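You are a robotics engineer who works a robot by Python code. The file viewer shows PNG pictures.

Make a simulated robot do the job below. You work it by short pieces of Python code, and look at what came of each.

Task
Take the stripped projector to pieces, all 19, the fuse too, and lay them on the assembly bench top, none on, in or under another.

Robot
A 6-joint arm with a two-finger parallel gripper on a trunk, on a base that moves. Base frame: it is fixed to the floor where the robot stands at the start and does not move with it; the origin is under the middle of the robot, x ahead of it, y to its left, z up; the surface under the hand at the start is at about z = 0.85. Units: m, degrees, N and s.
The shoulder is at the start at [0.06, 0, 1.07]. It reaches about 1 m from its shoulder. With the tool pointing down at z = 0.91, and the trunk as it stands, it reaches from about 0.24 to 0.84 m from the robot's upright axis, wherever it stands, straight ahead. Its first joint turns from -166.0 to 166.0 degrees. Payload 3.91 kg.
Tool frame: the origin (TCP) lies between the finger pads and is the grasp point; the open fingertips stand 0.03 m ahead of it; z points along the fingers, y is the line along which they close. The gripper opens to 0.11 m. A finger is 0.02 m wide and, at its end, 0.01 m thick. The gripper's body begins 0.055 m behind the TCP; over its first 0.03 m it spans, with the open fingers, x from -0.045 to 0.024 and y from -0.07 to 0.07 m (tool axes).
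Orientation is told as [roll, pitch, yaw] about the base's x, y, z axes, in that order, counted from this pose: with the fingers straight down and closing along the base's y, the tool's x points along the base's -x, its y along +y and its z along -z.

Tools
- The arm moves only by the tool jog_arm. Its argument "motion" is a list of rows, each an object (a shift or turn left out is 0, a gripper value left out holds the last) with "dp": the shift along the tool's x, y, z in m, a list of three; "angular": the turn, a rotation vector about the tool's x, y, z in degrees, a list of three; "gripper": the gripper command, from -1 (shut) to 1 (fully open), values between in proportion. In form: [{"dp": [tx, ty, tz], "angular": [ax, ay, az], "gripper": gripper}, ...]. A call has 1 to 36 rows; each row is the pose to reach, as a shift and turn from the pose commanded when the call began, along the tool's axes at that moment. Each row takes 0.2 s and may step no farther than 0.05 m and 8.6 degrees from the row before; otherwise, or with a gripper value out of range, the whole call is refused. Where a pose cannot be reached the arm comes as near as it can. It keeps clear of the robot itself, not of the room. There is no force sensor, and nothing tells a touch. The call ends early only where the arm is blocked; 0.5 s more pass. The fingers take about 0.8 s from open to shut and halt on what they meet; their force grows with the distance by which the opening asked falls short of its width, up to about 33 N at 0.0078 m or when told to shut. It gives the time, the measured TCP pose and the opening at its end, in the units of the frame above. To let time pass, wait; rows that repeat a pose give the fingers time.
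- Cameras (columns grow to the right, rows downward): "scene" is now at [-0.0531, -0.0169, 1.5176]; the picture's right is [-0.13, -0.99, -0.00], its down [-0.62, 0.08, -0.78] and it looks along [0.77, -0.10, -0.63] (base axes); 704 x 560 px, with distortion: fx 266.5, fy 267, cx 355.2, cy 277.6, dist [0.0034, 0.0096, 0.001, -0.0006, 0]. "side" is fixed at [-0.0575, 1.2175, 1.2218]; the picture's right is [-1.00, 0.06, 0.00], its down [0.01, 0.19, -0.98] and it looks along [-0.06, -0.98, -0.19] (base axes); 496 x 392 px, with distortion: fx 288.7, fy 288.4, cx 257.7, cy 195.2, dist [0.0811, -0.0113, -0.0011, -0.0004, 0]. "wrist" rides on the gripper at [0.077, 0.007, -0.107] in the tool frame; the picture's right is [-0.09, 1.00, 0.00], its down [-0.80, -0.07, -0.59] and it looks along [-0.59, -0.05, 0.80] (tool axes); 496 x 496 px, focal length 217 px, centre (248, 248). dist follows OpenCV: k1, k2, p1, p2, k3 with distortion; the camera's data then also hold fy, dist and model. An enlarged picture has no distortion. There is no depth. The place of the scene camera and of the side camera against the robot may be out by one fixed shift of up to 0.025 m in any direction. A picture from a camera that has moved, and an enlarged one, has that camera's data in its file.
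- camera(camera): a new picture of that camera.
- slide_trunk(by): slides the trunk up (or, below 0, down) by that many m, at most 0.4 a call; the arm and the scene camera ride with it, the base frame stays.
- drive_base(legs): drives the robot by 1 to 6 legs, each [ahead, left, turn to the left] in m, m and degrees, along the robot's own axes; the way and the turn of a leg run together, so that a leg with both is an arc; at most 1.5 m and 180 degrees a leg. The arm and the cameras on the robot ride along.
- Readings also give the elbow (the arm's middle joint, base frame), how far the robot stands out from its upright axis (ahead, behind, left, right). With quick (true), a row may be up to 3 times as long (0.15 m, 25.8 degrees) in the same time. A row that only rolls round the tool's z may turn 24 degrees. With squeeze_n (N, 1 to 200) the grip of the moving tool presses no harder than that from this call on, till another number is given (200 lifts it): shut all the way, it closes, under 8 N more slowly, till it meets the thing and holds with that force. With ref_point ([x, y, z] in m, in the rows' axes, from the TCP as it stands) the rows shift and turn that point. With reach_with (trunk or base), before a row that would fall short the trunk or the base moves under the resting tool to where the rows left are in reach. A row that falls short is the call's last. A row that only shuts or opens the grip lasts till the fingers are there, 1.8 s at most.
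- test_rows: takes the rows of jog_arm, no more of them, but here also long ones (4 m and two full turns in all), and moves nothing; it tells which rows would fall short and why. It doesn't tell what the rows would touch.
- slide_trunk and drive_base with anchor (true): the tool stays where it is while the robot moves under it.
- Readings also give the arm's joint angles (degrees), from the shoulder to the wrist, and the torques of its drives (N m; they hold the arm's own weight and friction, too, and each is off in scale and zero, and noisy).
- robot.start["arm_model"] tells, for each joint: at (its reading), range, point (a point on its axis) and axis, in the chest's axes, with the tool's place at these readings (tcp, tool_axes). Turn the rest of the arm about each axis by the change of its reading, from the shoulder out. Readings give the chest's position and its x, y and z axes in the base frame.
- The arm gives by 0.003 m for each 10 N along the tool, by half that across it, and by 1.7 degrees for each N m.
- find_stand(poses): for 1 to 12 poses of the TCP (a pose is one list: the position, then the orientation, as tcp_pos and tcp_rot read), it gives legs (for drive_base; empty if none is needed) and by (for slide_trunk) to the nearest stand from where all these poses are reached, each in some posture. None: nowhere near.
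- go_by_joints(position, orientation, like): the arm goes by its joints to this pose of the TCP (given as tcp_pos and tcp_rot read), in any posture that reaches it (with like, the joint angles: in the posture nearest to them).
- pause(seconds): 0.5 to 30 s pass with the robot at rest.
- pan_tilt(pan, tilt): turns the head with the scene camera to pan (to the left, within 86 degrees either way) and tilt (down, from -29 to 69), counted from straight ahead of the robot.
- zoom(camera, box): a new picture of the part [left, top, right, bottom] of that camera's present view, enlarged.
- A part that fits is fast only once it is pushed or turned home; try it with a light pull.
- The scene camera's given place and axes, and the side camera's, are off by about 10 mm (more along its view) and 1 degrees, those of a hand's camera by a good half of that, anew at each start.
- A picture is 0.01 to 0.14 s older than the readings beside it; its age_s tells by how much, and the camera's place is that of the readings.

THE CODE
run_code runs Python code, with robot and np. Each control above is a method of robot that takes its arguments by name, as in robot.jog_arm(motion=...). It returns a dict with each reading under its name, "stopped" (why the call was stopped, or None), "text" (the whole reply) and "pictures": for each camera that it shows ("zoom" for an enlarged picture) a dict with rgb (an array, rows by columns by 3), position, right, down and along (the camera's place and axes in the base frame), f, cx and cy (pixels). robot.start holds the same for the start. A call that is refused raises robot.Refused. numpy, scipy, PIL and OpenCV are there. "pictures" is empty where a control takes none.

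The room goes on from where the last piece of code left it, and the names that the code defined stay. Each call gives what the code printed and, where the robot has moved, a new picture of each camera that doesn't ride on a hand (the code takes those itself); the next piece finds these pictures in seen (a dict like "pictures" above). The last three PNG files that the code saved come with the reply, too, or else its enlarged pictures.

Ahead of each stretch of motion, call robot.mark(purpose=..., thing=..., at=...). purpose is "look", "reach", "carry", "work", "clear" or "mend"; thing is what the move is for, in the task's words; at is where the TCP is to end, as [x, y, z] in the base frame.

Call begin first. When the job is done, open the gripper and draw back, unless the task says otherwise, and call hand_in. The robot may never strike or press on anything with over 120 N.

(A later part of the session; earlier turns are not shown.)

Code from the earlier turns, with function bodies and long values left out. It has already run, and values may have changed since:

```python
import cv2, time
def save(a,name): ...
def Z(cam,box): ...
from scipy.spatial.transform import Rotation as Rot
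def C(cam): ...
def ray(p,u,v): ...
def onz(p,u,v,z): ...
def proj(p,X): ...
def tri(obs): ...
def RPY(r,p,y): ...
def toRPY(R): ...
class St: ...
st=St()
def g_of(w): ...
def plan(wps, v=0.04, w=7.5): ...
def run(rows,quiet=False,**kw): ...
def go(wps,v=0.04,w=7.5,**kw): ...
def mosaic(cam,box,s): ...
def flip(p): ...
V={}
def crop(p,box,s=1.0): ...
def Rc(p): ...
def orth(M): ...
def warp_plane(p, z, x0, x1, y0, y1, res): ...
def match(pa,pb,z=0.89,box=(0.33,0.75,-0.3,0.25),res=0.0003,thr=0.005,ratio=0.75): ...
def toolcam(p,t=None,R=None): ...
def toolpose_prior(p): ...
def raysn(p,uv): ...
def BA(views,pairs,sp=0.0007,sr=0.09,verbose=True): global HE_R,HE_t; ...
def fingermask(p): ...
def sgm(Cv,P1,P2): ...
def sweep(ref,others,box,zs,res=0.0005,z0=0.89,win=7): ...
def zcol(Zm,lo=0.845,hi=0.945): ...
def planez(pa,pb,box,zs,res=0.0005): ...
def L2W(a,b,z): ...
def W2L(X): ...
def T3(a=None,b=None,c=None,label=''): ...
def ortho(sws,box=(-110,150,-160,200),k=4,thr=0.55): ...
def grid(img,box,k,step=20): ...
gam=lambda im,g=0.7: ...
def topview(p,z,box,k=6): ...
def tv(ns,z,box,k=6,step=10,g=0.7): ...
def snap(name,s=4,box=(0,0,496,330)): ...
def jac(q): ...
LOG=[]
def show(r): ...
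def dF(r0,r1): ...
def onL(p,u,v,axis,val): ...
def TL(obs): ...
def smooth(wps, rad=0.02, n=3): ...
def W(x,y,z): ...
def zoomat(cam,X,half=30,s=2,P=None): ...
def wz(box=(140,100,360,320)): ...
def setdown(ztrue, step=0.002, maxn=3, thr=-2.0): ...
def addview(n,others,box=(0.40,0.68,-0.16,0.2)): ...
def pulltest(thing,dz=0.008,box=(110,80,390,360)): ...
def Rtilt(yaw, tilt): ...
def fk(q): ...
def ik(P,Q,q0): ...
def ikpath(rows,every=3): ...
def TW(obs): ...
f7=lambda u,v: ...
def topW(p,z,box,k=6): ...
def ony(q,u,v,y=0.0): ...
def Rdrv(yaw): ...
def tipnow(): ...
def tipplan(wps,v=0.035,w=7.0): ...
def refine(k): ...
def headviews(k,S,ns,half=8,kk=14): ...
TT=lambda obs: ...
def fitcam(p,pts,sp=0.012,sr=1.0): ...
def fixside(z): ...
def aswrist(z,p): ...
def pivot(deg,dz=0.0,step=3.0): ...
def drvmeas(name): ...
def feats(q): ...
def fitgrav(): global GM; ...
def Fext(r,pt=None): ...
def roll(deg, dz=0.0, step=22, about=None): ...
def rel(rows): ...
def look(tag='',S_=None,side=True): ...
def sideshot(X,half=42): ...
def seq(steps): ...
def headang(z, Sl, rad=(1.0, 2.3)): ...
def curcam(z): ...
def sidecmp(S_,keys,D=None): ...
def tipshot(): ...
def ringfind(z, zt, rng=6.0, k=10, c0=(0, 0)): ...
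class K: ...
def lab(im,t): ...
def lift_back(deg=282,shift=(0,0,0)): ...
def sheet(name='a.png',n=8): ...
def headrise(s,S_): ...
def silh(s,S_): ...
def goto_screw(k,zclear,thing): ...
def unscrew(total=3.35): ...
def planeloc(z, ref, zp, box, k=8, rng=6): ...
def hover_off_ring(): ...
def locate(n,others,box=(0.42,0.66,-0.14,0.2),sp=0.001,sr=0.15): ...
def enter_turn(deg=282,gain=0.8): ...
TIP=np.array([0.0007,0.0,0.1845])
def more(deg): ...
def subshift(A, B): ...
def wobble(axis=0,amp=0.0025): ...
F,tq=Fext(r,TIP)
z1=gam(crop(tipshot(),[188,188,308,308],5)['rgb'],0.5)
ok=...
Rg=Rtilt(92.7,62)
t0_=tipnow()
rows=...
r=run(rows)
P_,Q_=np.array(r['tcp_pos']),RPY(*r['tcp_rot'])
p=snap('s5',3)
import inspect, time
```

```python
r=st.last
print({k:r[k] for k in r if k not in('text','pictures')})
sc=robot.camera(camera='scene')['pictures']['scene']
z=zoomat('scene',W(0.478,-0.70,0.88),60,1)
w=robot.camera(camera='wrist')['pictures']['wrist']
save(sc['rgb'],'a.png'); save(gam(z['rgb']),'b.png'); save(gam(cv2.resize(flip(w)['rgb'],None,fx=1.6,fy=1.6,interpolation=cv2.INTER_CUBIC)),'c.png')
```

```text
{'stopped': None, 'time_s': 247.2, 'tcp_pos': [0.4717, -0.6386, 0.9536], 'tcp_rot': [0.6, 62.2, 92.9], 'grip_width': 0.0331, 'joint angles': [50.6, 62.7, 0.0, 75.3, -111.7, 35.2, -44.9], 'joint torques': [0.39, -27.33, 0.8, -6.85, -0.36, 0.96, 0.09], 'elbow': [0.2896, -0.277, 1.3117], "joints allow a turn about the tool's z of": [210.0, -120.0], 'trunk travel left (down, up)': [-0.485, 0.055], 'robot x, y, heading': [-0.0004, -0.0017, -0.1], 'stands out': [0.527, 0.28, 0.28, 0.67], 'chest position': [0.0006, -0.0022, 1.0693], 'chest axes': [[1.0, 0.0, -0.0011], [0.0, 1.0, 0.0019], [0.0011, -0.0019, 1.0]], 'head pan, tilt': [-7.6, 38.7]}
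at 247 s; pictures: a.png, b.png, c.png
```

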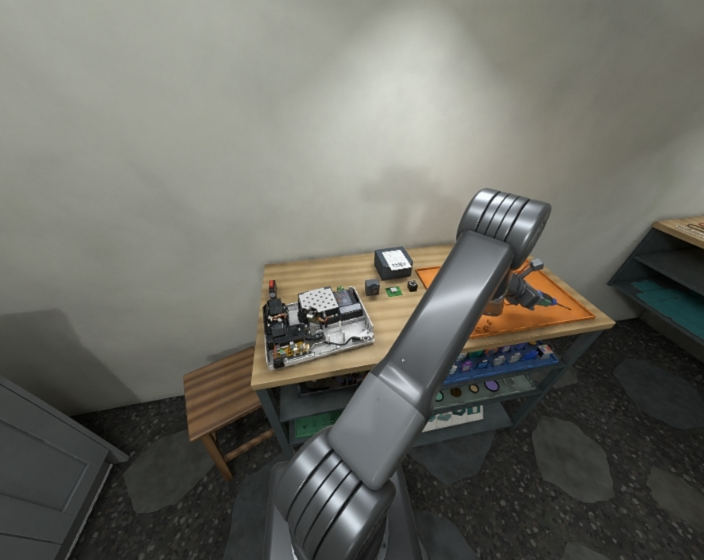

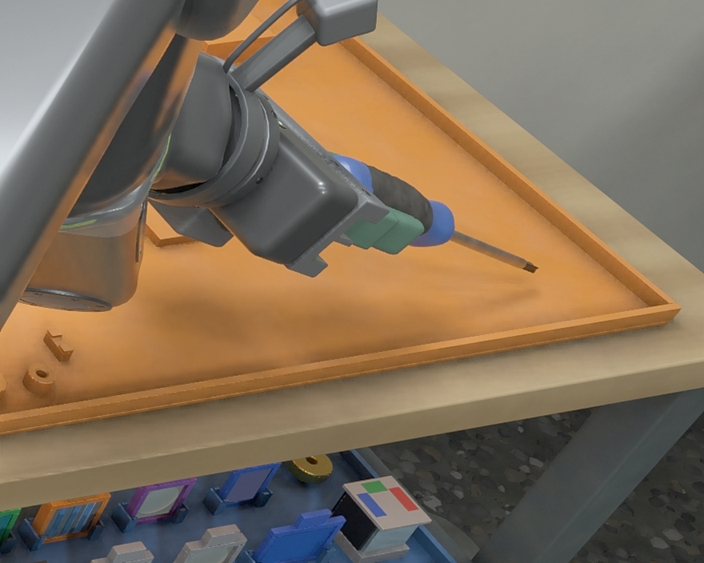

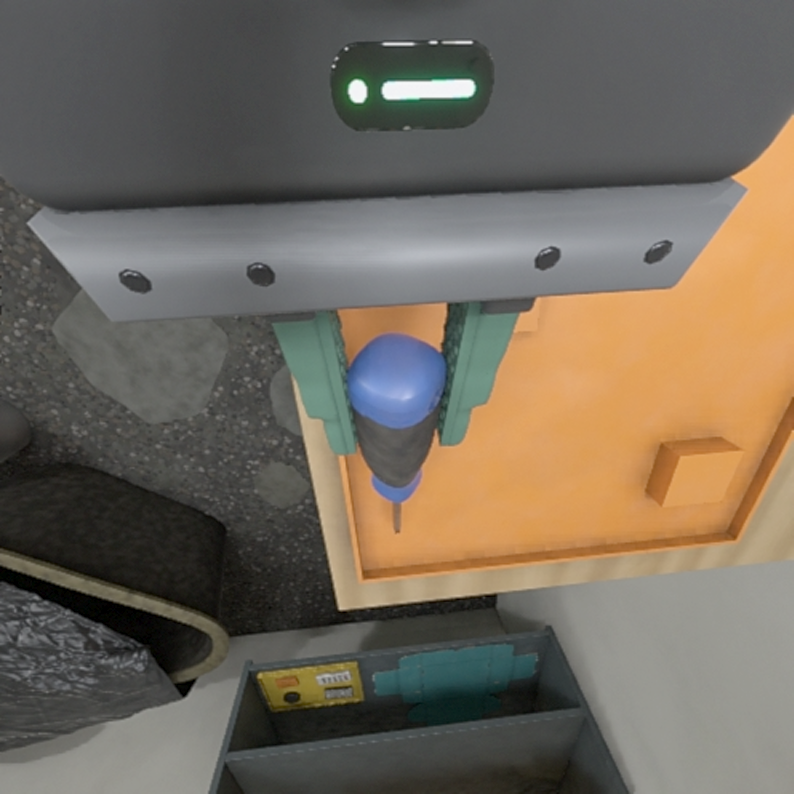

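```python
r0=st.last
st.p=np.array(r0['tcp_pos'])-[0,0,0.0005]; st.R=RPY(*r0['tcp_rot'])
Rg=Rtilt(92.7,62)
robot.mark(purpose='carry',thing='screwdriver',at=[0.4778,-0.622,0.880])
r=go([(W(0.4765,-0.6375,0.9405),Rg,None)],v=0.007)
print(dF(r0,r), Fext(r,TIP), 'tip',np.array(r['tcp_pos'])+RPY(*r['tcp_rot'])@TIP)
z=zoomat('scene',W(0.48,-0.80,0.86),16,1); save(gam(z['rgb']),'a.png')
```

```text
t 248.1 L [-124.4 -624.9  940.9] pos [0.4771, -0.6368, 0.9409] rot [-0.2, 62.2, 92.6] w 0.0331 stop None 
  err mm [0.6 0.7 0.4] J [50.6, 64.0, 0.0, 74.8, -113.3, 35.1, -42.9] T [-0.17, -28.68, 0.45, -6.55, -0.05, 0.66, 0.01]
[-0.3  2.   0.3] (array([-1.5,  3.4,  0.7]), -0.05) tip [ 0.4852 -0.8001  0.8555]
at 248 s; pictures: scene, side, a.png
```

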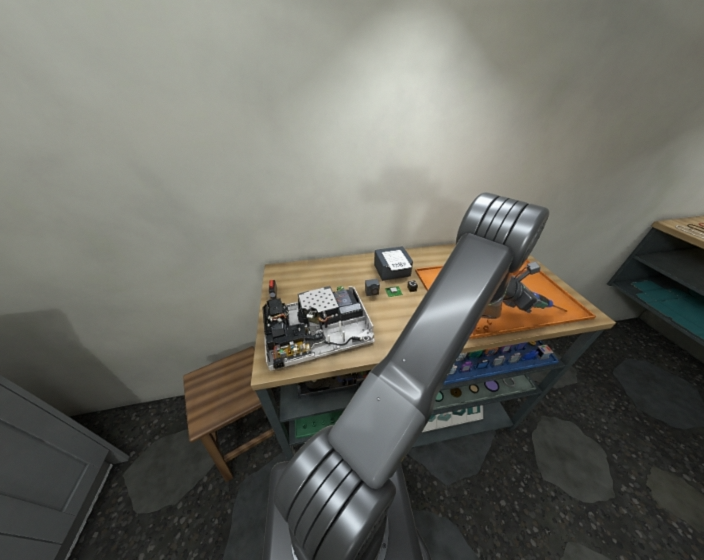

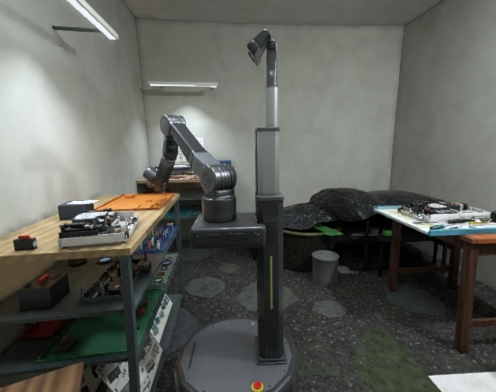

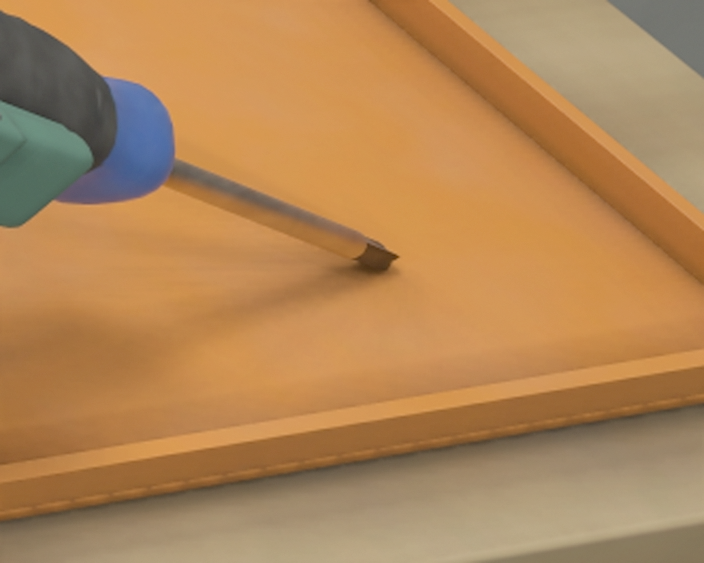

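```python
r0=st.last
PIV=np.array([0,0,0.016])
T0=st.p+st.R@TIP; c0=st.p+st.R@PIV; L=np.linalg.norm(c0-T0); h=(c0-T0).copy(); h[2]=0; h/=np.linalg.norm(h)
a0=np.arcsin((c0-T0)[2]/L); zf=0.880+(st.R@PIV)[2]; a1=np.arcsin((zf-T0[2])/L)
rows=[]
for s in [0.02,0.06,0.16,0.30,0.46,0.62,0.77,0.9,1.0]:
    a_=a0+(a1-a0)*s; rows.append((T0+L*(h*np.cos(a_)+np.array([0,0,np.sin(a_)]))-st.R@PIV,st.R,-1))
print(np.degrees([a0,a1]),rows[-1][0])
r=run(rows,squeeze_n=7)
print(dF(r0,r),Fext(r))
z=zoomat('scene',W(0.48,-0.70,0.86),45,1); save(gam(z['rgb']),'a.png')
w=wz((100,60,400,360)); save(gam(cv2.resize(w['rgb'],None,fx=1.5,fy=1.5,interpolation=cv2.INTER_CUBIC)),'b.png')
```

```text
[27.762   6.1281] [ 0.4756 -0.6191  0.88  ]
t 250.2 L [-123.5 -606.5  879.9] pos [0.4751, -0.6184, 0.8799] rot [-0.1, 62.2, 92.7] w 0.0325 stop None 
  err mm [-0.5  0.7 -0.1] J [50.3, 69.1, 0.0, 76.1, -120.7, 38.1, -33.6] T [1.09, -27.91, 0.63, -5.61, -0.16, 0.85, 0.11]
[-1.5  1.   0.1] (array([-1.4, -0.3, -0.3]), 0.04)
at 250 s; pictures: scene, side, a.png, b.png
```

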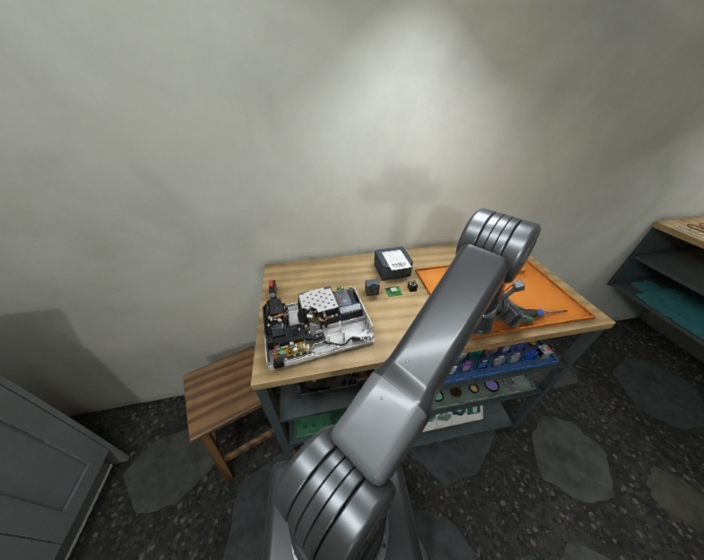

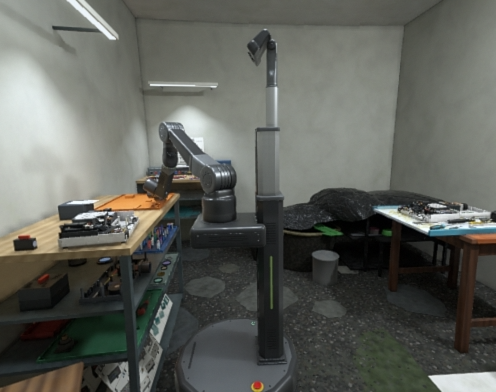

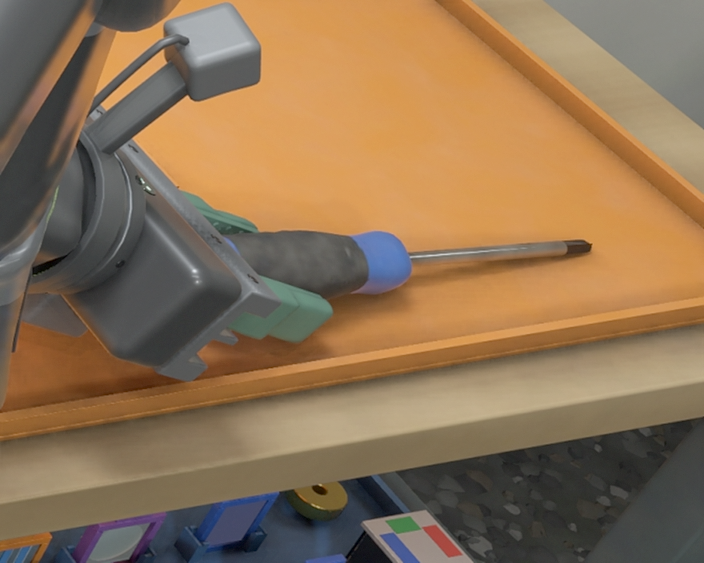

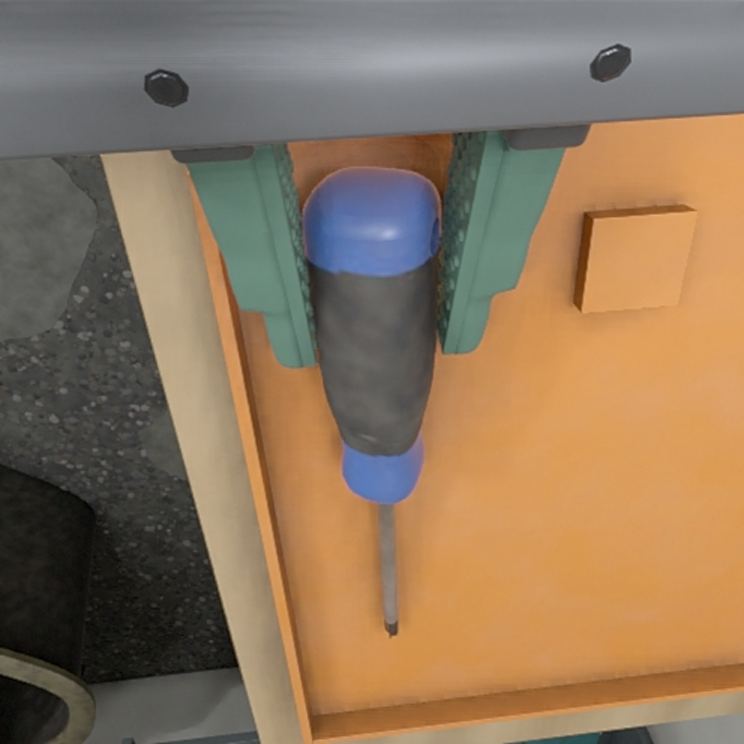

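```python
robot.mark(purpose='clear',thing='screwdriver',at=[0.476,-0.60,0.93])
r=run([(st.p,st.R,g_of(0.036)),(st.p,st.R,g_of(0.040)),(st.p+[0,0,0.001],st.R,g_of(0.046)),(st.p+[0,0.001,0.004],st.R,g_of(0.048))],squeeze_n=200)
z=zoomat('scene',W(0.48,-0.70,0.86),45,1); 
w=wz((100,60,400,360)); save(np.hstack([gam(z['rgb']),gam(cv2.resize(w['rgb'],(563,563),interpolation=cv2.INTER_CUBIC))]),'a.png')
print(list(V.keys()))
for n in V:
    p=V[n]
    try: print(n,W2L(p['position']).round(0),np.round(p['along'],2),p['rgb'].shape)
    except Exception as e: print(n,e)
```

```text
t 252.4 L [-123.8 -606.   883.9] pos [0.4747, -0.618, 0.8839] rot [-0.5, 61.8, 92.3] w 0.0482 stop None 
  err mm [-0.9  0.1 -0.1] J [50.2, 68.5, 0.0, 76.5, -120.4, 37.8, -33.6] T [0.89, -27.41, -0.23, -5.58, -0.08, 0.82, 0.11]
['w1', 'w2', 'w3', 'w3z', 'l1', 'lp', 'b1', 'b2', 'c1', 'c2', 'd1', 'w0', 's1', 's2', 's3', 's4', 't1', 't2', 't3', 't4', 't4z', 'tmp', 't5', 't5z', 't6', 't6z', 's5']
w1 [ -69. -113. 1149.] [ 0.59 -0.05 -0.81] (1320, 1984, 3)
w2 [ -49.    6. 1150.] [ 0.59 -0.06 -0.81] (1320, 1984, 3)
w3 [ -30.  124. 1150.] [ 0.59 -0.06 -0.81] (1320, 1984, 3)
w3z [ -29.  123. 1149.] [ 0.59 -0.05 -0.81] (839, 779, 3)
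l1 [   9.   96. 1084.] [ 0.59  0.04 -0.81] (1320, 1984, 3)
lp [ 166.  158. 1027.] [ 0.59 -0.02 -0.8 ] (990, 1487, 3)
b1 [-107.  -14. 1079.] [ 0.59  0.04 -0.81] (1320, 1984, 3)
b2 [ -43. -166. 1101.] [ 0.59  0.   -0.81] (1320, 1984, 3)
c1 [-102.  -65. 1074.] [ 0.59  0.04 -0.8 ] (1320, 1984, 3)
c2 [  57. -184. 1012.] [ 0.59 -0.02 -0.81] (779, 719, 3)
d1 [-105.  -14. 1046.] [ 0.59  0.04 -0.81] (1320, 1984, 3)
w0 [-259. -282. 1196.] [ 0.59 -0.05 -0.8 ] (496, 496, 3)
s1 [ -71. -548. 1126.] [ 0.1   0.06 -0.99] (1320, 1984, 3)
s2 [-119. -543. 1023.] [ 0.07 -0.42 -0.9 ] (1320, 1984, 3)
s3 [-122. -560.  994.] [ 0.07 -0.42 -0.9 ] (990, 1487, 3)
s4 [-124. -560.  993.] [ 0.07 -0.43 -0.9 ] (990, 1487, 3)
t1 [-119.   86. 1144.] [ 0.88  0.08 -0.47] (1320, 1984, 3)
t2 [ -91.  106. 1158.] [ 0.75 -0.09 -0.66] (990, 1487, 3)
t3 [ -67.  101. 1178.] [ 0.59 -0.08 -0.81] (990, 1487, 3)
t4 [  84.   66. 1187.] [-0.6 -0.  -0.8] (1320, 1984, 3)
t4z [  84.   66. 1187.] [-0.6 -0.  -0.8] (800, 800, 3)
tmp [  84.   64. 1186.] [-0.6  -0.01 -0.8 ] (800, 800, 3)
t5 [ 124.  183. 1199.] [-0.09 -0.6  -0.8 ] (1320, 1984, 3)
t5z [ 124.  183. 1199.] [-0.09 -0.6  -0.8 ] (1400, 1400, 3)
t6 [  23.   89. 1203.] [ 0.53  0.24 -0.81] (1320, 1984, 3)
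t6z [  23.   89. 1203.] [ 0.53  0.24 -0.81] (496, 496, 3)
s5 [-130. -573. 1068.] [ 0.07 -0.43 -0.9 ] (990, 1487, 3)
at 252 s; pictures: scene, side, a.png
```

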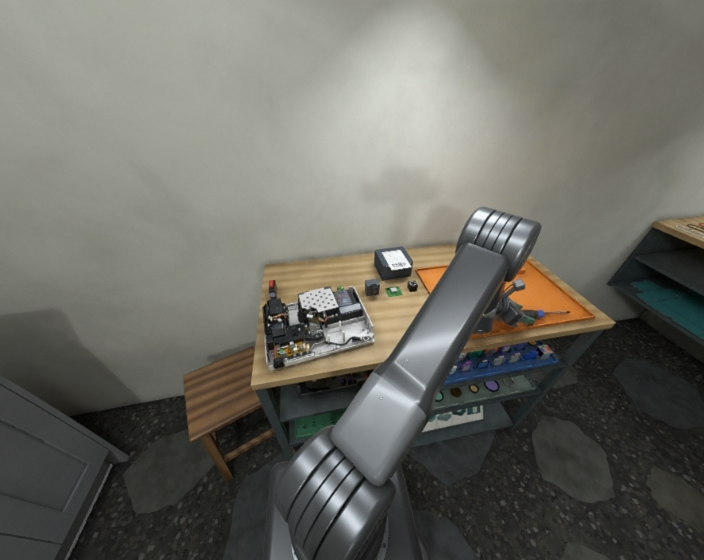

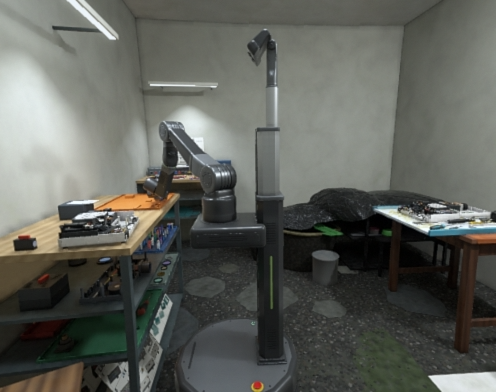

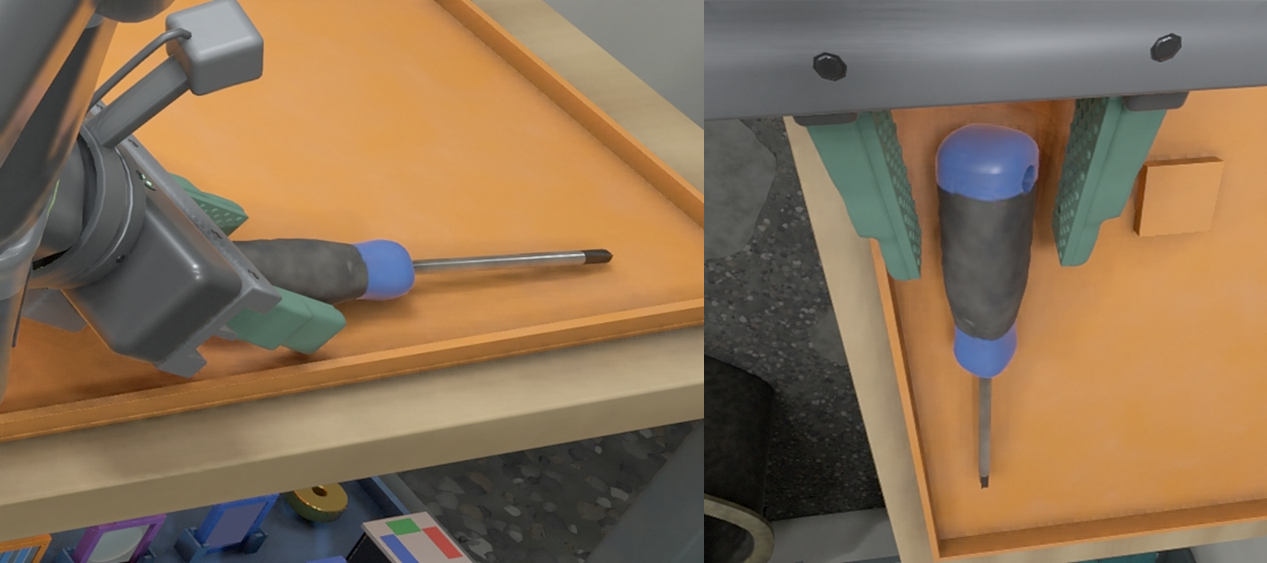

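```python
snap('s6',3)
save(tv(['l1','w3'],897,(-65,135,20,180),5),'a.png')
save(tv(['t3','t4'],897,(-65,135,20,180),5),'b.png')
save(tv(['d1','b1'],900,(-65,135,-130,80),4),'c.png')
```

```text
at 252 s; pictures: a.png, b.png, c.png
```

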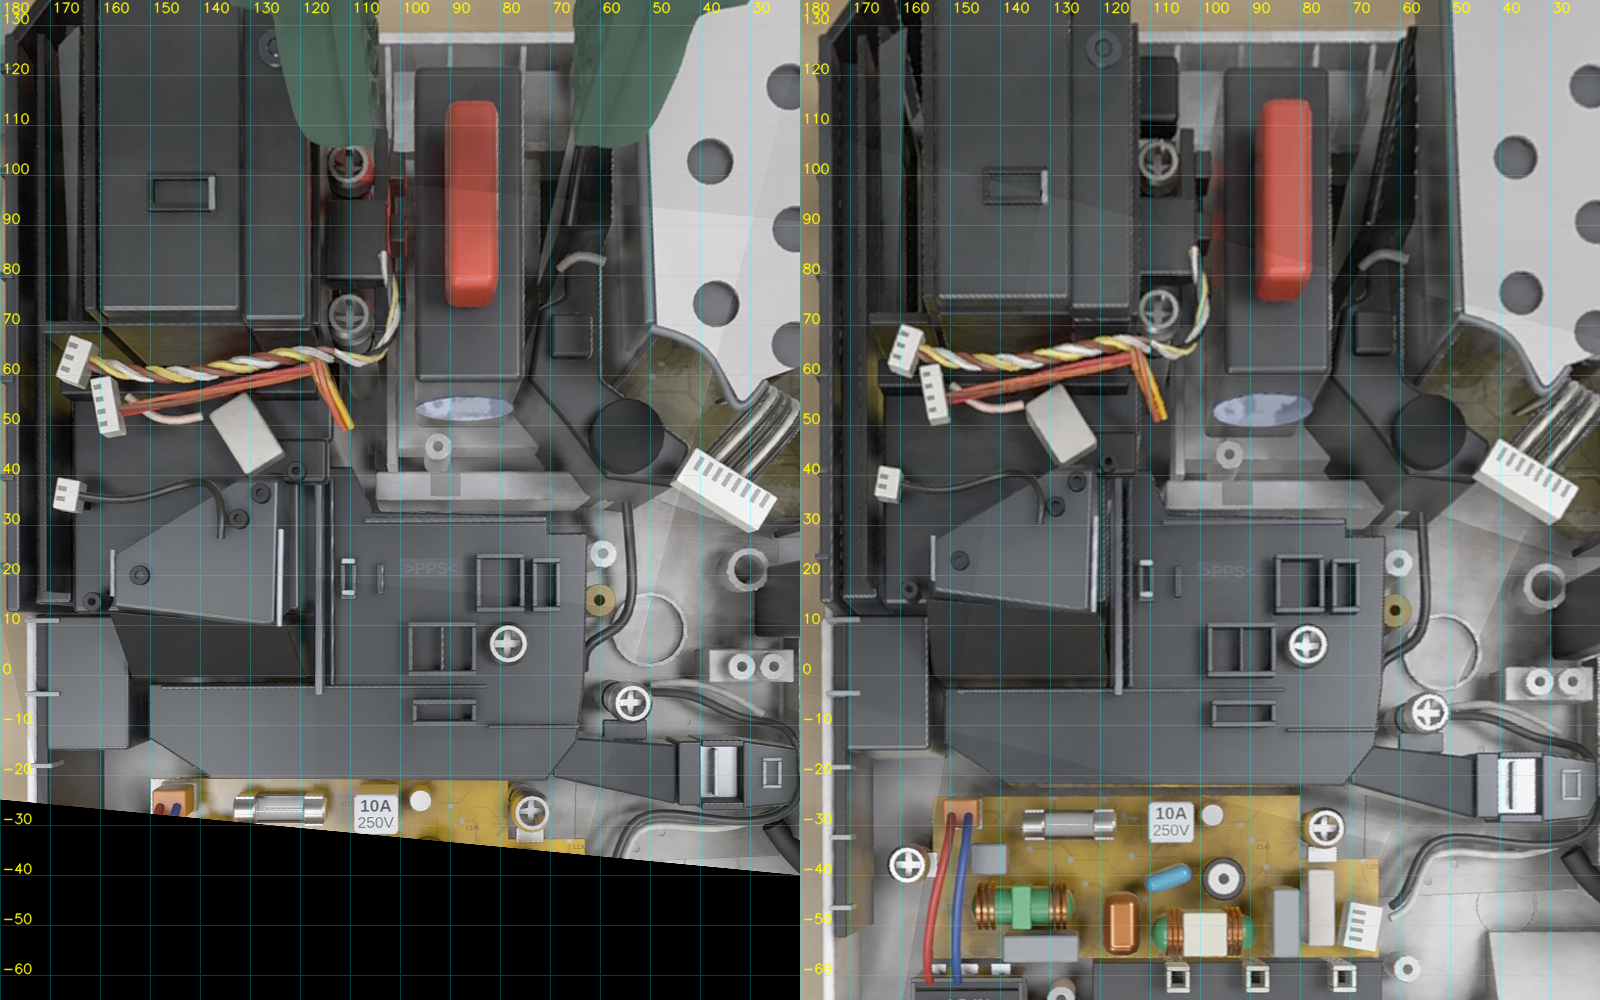

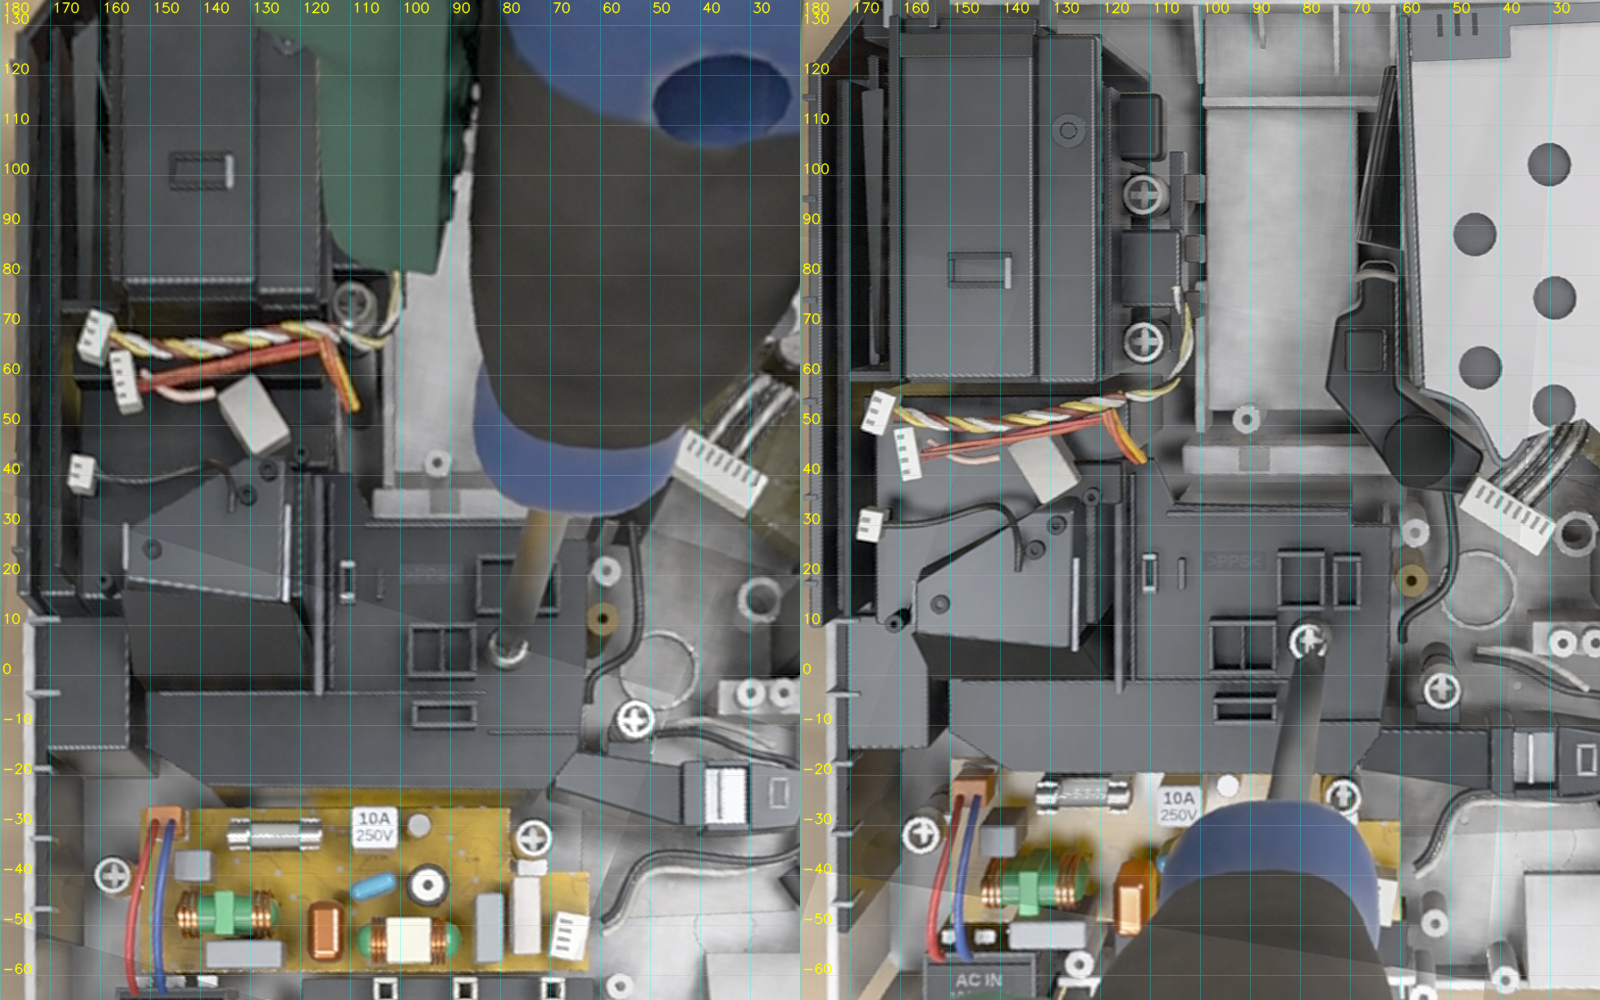

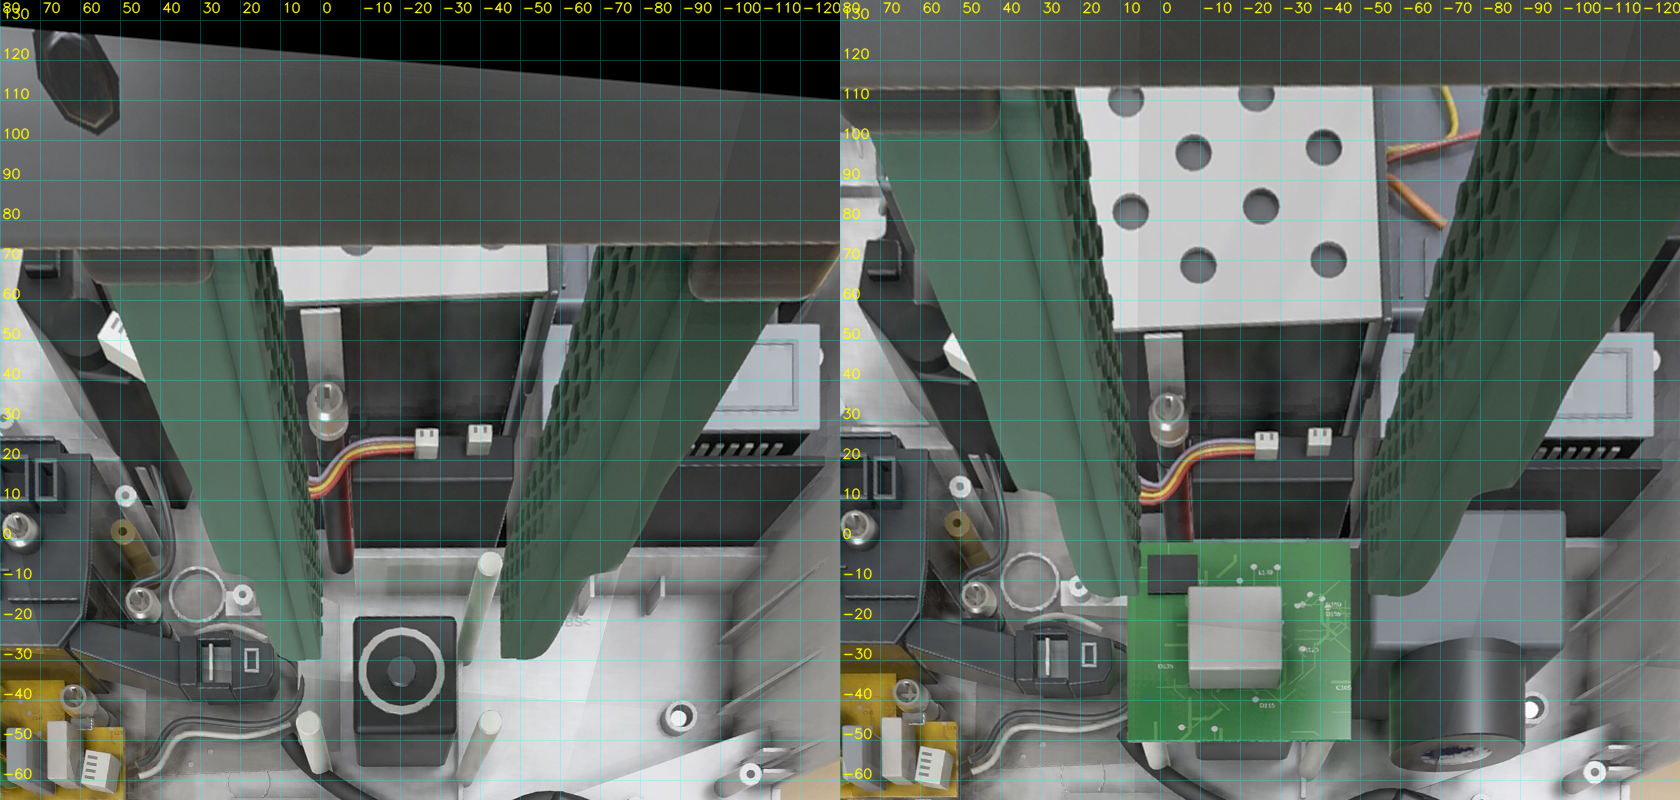

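```python
def slerpR(R0,R1,s): return R0@Rot.from_rotvec(Rot.from_matrix(R0.T@R1).as_rotvec()*s).as_matrix()
def curve(pts,R1,g1,v=0.045,w=7.8,rs=(0.0,1.0),gs=(0.0,1.0),vend=0.02,vstart=0.02,rad=0.05):
    # flowing way through pts (rounded corners); the turn runs over the share rs of the way, the grip over gs
    P=[st.p.copy()]+[np.array(p,float) for p in pts]; D=[P[0]]
    for i in range(1,len(P)-1):
        d0=P[i]-P[i-1]; d1=P[i+1]-P[i]; l0,l1=np.linalg.norm(d0),np.linalg.norm(d1); k=min(rad,0.5*l0 if i>1 else 0.6*l0,0.5*l1 if i<len(P)-2 else 0.6*l1)
        A_=P[i]-d0/l0*k; B_=P[i]+d1/l1*k
        D+=[(1-t)**2*A_+2*t*(1-t)*P[i]+t*t*B_ for t in np.linspace(0,1,12)]
    D.append(P[-1]); D=np.array(D); S_=np.r_[0,np.cumsum(np.linalg.norm(np.diff(D,axis=0),axis=1))]; L=S_[-1]
    ang=np.degrees(np.linalg.norm(Rot.from_matrix(st.R.T@R1).as_rotvec()))
    ss=np.linspace(0,L,800); fr=np.clip((ss/L-rs[0])/(rs[1]-rs[0]),0,1)
    vv=np.minimum(v,np.minimum(np.sqrt(vstart**2+0.03*ss),np.sqrt(vend**2+0.022*(L-ss))))
    dt=np.maximum(np.diff(ss)/vv[1:],np.diff(fr)*ang/w); T=np.r_[0,np.cumsum(dt)]; n=int(np.ceil(T[-1])); rows=[]
    for i in range(1,n+1):
        s=np.interp(T[-1]*i/n,T,ss); p=np.array([np.interp(s,S_,D[:,k]) for k in range(3)])
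        rows.append((p,slerpR(st.R,R1,np.clip((s/L-rs[0])/(rs[1]-rs[0]),0,1)),st.g+(g1-st.g)*np.clip((s/L-gs[0])/(gs[1]-gs[0]),0,1)))
    return rows
def sync():
    st.p=np.array(st.last['tcp_pos']); st.R=RPY(*st.last['tcp_rot'])
OFF=np.array([-0.0017,0,0]); RPc=RPY(0,0,9.7)
pre=L2W(6.2,78.3,895.5+30+30)+OFF
rows=curve([st.p+[0,0.025,0.06],W(0.478,-0.48,1.0),W(pre[0],pre[1]-0.10,1.0),pre],RPc,g_of(0.018),rs=(0.07,0.8),gs=(0.15,0.6),vend=0.012)
print(len(rows)); ikpath(rows,2)
print(robot.test_rows(motion=rel(rows))['text'][:600])
```

```text
19
0 [ 0.476 -0.607  0.91 ] [  49.   66.    0.   78. -118.   38.  -36.]
2 [ 0.477 -0.549  0.966] [ 42.  56.   0.  85. -96.  40. -43.]
4 [ 0.478 -0.469  0.996] [ 34.  49.   0.  88. -70.  46. -48.]
6 [ 0.481 -0.384  1.   ] [ 26.  45.   0.  90. -51.  52. -45.]
8 [ 0.483 -0.299  1.   ] [ 18.  41.   0.  91. -35.  56. -39.]
10 [ 0.486 -0.214  1.   ] [ 12.  37.   0.  92. -21.  58. -30.]
12 [ 0.489 -0.129  1.   ] [  5.  33.   0.  95.  -8.  56. -19.]
14 [ 0.491 -0.042  0.998] [-3. 31.  0. 98.  0. 52. -7.]
16 [0.492 0.037 0.974] [-13.  33.   0.  99.   0.  48.   4.]
18 [0.492 0.078 0.955] [-19.  36.   0.  98.   0.  46.   9.]
every row is in reach
at 252 s; pictures: scene, side
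```

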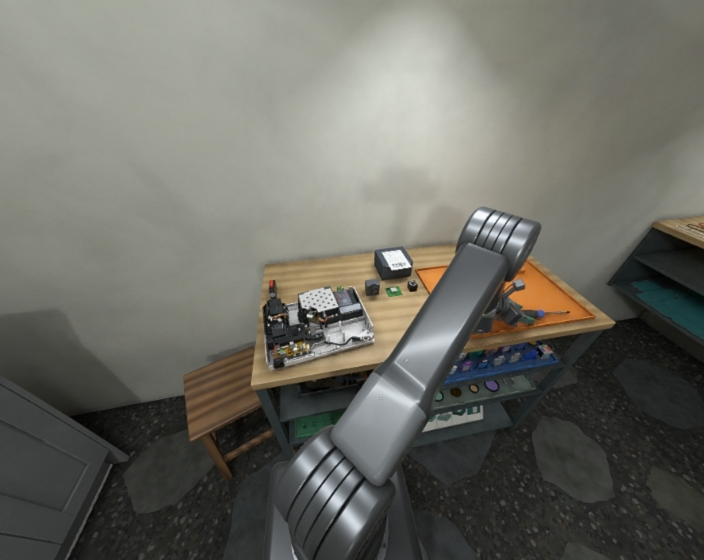

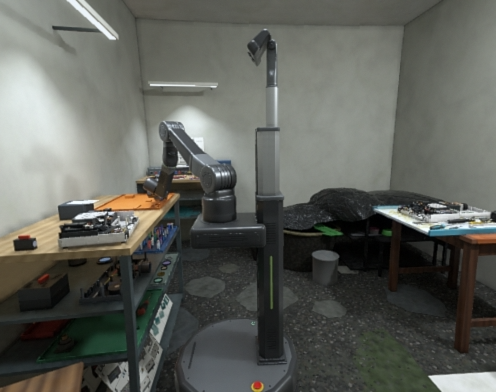

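```python
G=L2W(6.2,78.3,895.5+30)+OFF; pre=G+[0,0,0.016]
rows=curve([st.p+[0,0.025,0.06],W(0.478,-0.48,1.0),W(pre[0],pre[1],0.995),pre],RPc,g_of(0.018),rs=(0.07,0.75),gs=(0.15,0.6),vend=0.01)
robot.mark(purpose='reach',thing='cover screw',at=[float(x) for x in G])
r=run(rows)
snap('p1'); P_,Q_=locate('p1',['w3','l1','t1','t4','t3','t6','b1','d1','c1'])
save(gam(V['p1']['rgb']),'a.png')
```

```text
t 257.5 L [  5.   79.2 941. ] pos [0.4923, 0.079, 0.941] rot [-0.1, -0.3, 9.8] w 0.0184 stop None 
  err mm [ 0.4  0.7 -0.5] J [-19.0, 37.3, 0.0, 99.1, -0.2, 43.4, 9.4] T [1.23, -17.16, 0.2, -4.28, -0.71, -0.04, 0.04]
p1 [121, 101, 301, 66, 178, 98, 78, 37, 88] shift [1.1 0.3 0.3] [ 0.   -0.08 -0.63] tool L [  6.2  79.8 941.2] [-0.11 -0.36  9.16] cmd L [  4.5  78.6 941.5]
at 258 s; pictures: scene, side, a.png
```

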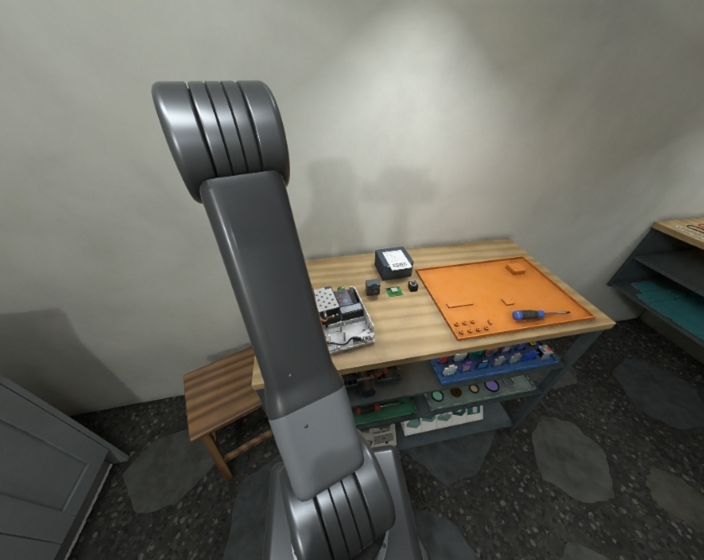

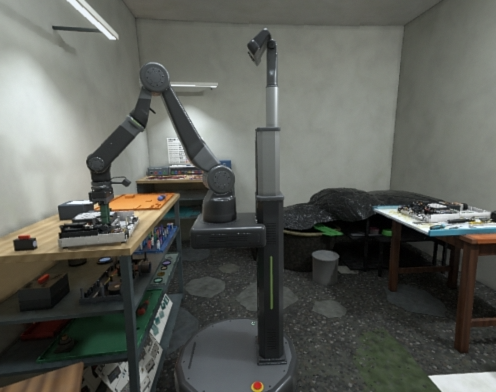

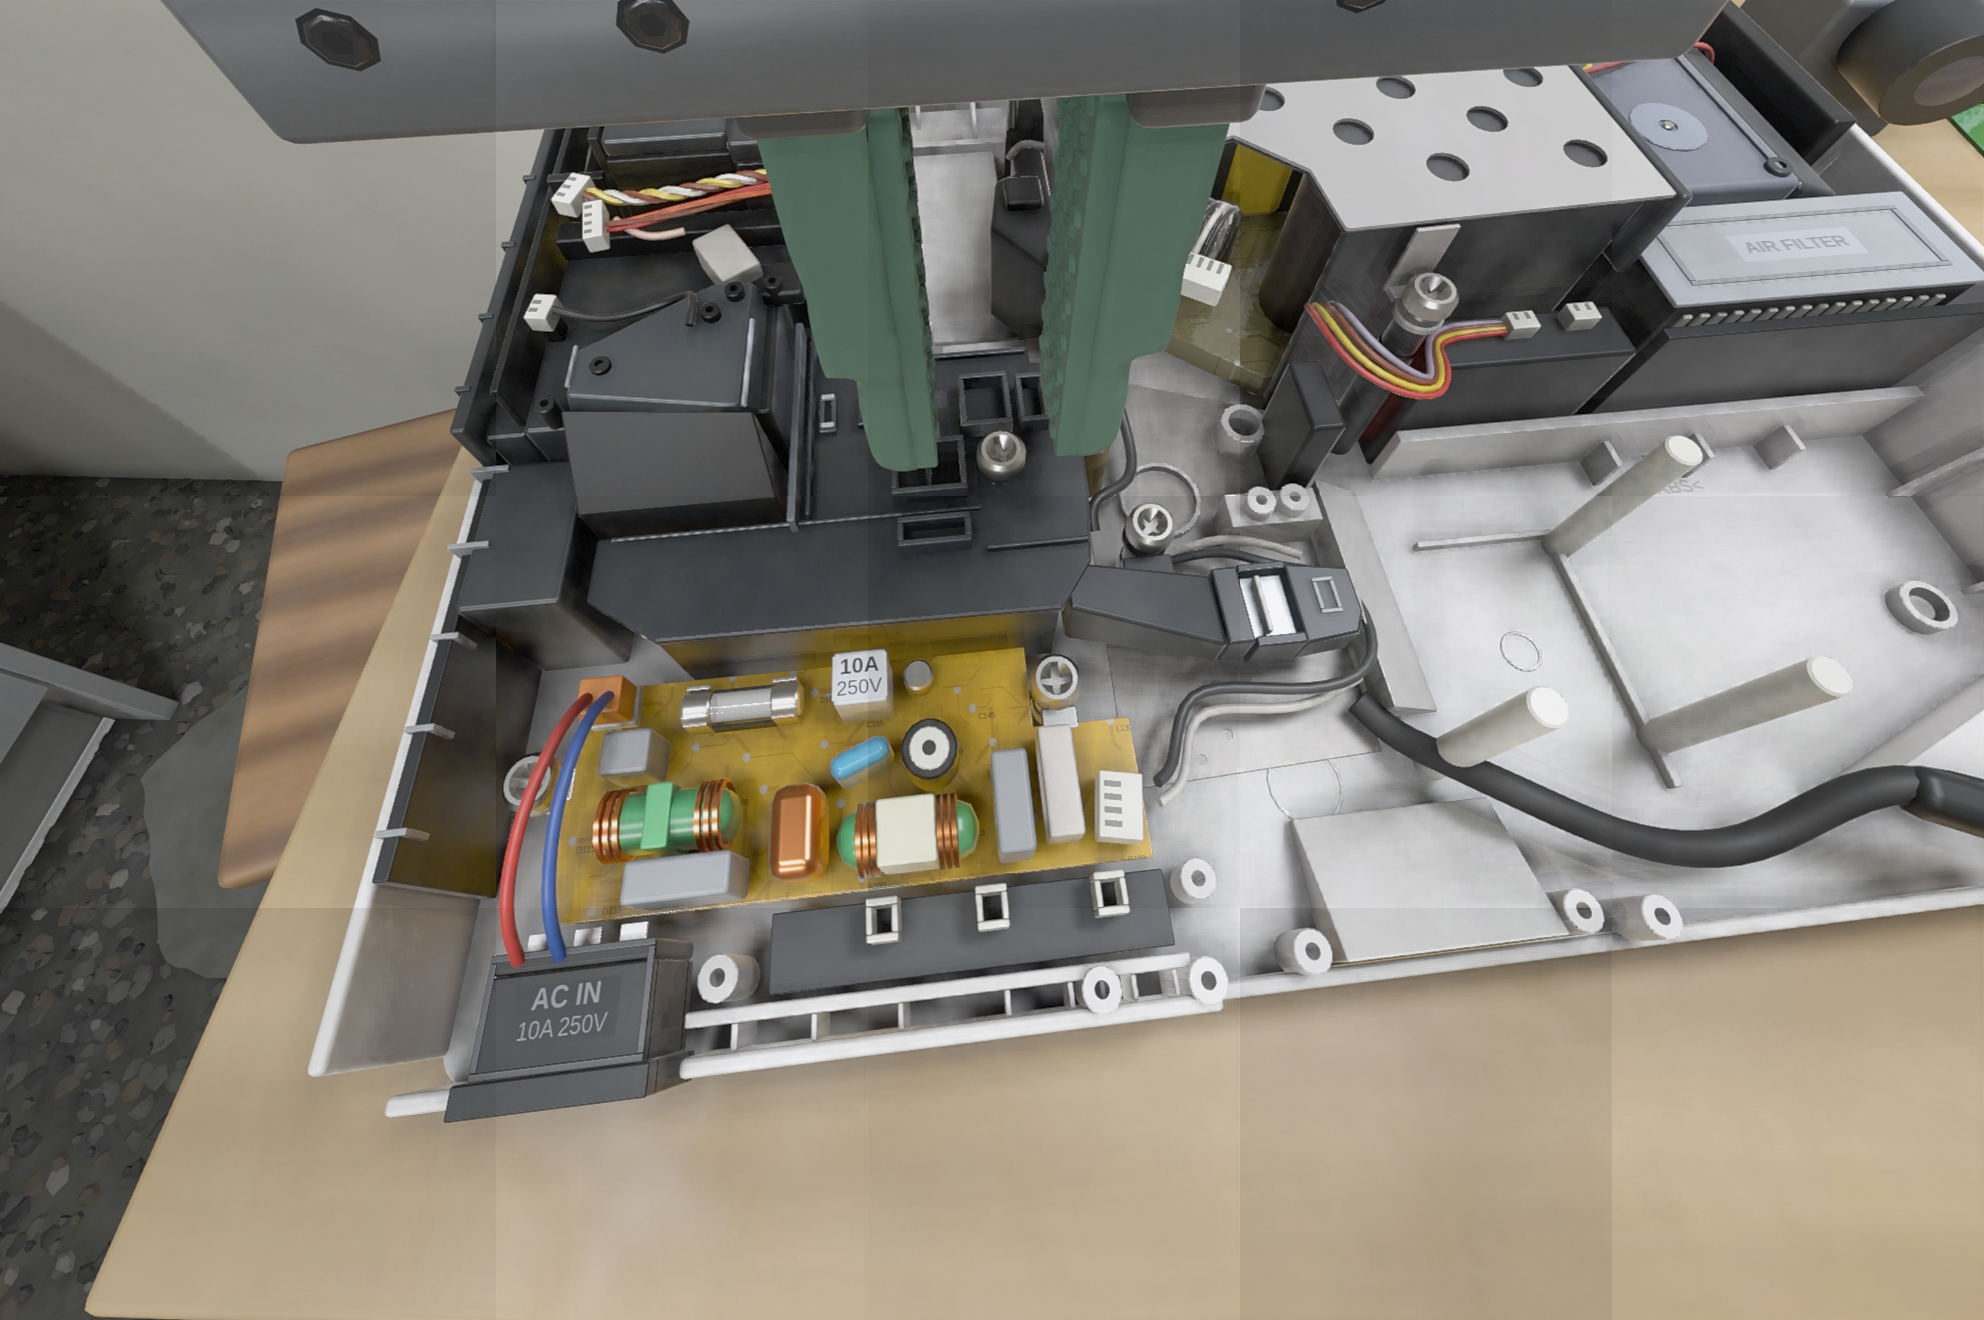

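```python
def moveL(name,a,b,z):
    # commanded place that puts the TCP at map (a,b,z), from the located view
    return st.p+(L2W(a,b,z)-V[name]['tool'][0])
print(onL(V['p1'],1001,444,'z',899.3))
r0=st.last
G=moveL('p1',6.0,78.3,925.3)
r=go([(G+[0,0,0.006],None,None),(G,None,None,0.006)],v=0.01); print(dF(r0,r))
w0=wz((190,60,310,180)); s0=sideshot(L2W(6,78,900),14)
save(np.hstack([gam(w0['rgb']),gam(cv2.resize(s0['rgb'],None,fx=496/s0['rgb'].shape[0],fy=496/s0['rgb'].shape[0]))]),'a.png')
```

```text
[  6.5  77.9 899.3]
t 258.2 L [  4.8  77.9 927.1] pos [0.4923, 0.0777, 0.9271] rot [-0.1, -0.2, 9.8] w 0.0184 stop None 
  err mm [0.4 0.9 1.5] J [-18.7, 39.0, 0.0, 99.4, -0.2, 41.4, 9.1] T [-0.15, -15.75, 1.03, -5.01, -0.4, -0.49, 0.08]
[ 1.6  2.9 -3.4]
at 258 s; pictures: scene, side, a.png
```

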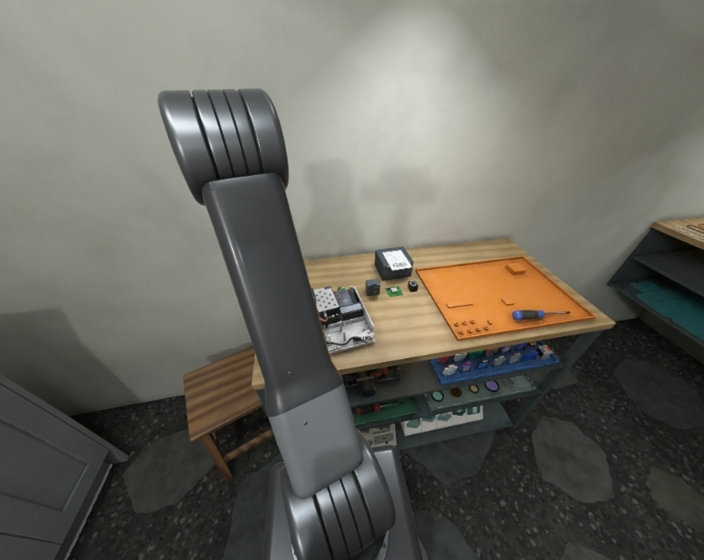

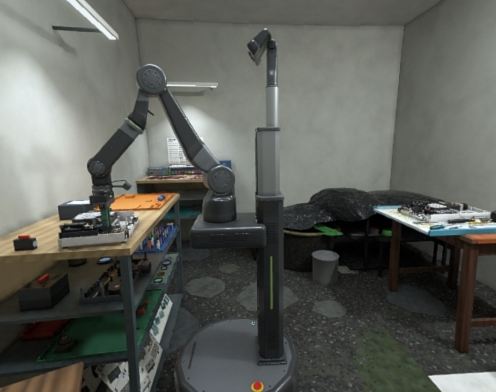

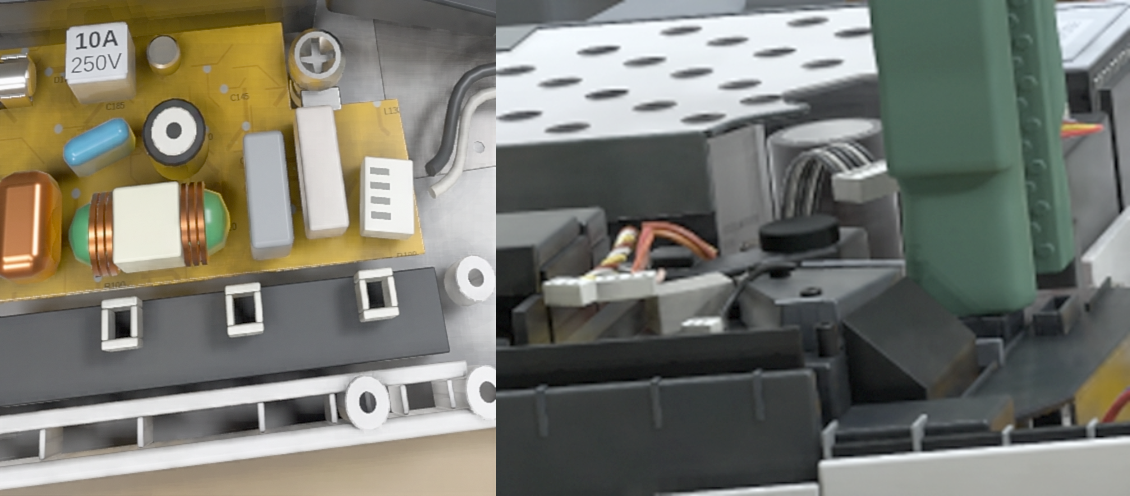

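```python
snap('p2'); locate('p2',['p1','w3','l1','t1','t4','b1','d1'])
w0=wz((205,170,290,255)); save(gam(cv2.resize(w0['rgb'],None,fx=1.6,fy=1.6,interpolation=cv2.INTER_CUBIC)),'a.png')
print(Fext(st.last),Fext(LOG[-2]))
```

```text
p2 [701, 99, 76, 232, 70, 56, 55] shift [ 1.1 -0.3 -0. ] [ 0.02 -0.07 -0.52] tool L [  5.9  78.1 927.2] [-0.09 -0.3   9.2 ] cmd L [  4.3  77.1 925.6]
(array([ 1.8,  2.1, -5.9]), 0.01) (array([ 0.3, -0.8, -2.6]), -0.03)
at 258 s; pictures: a.png
```

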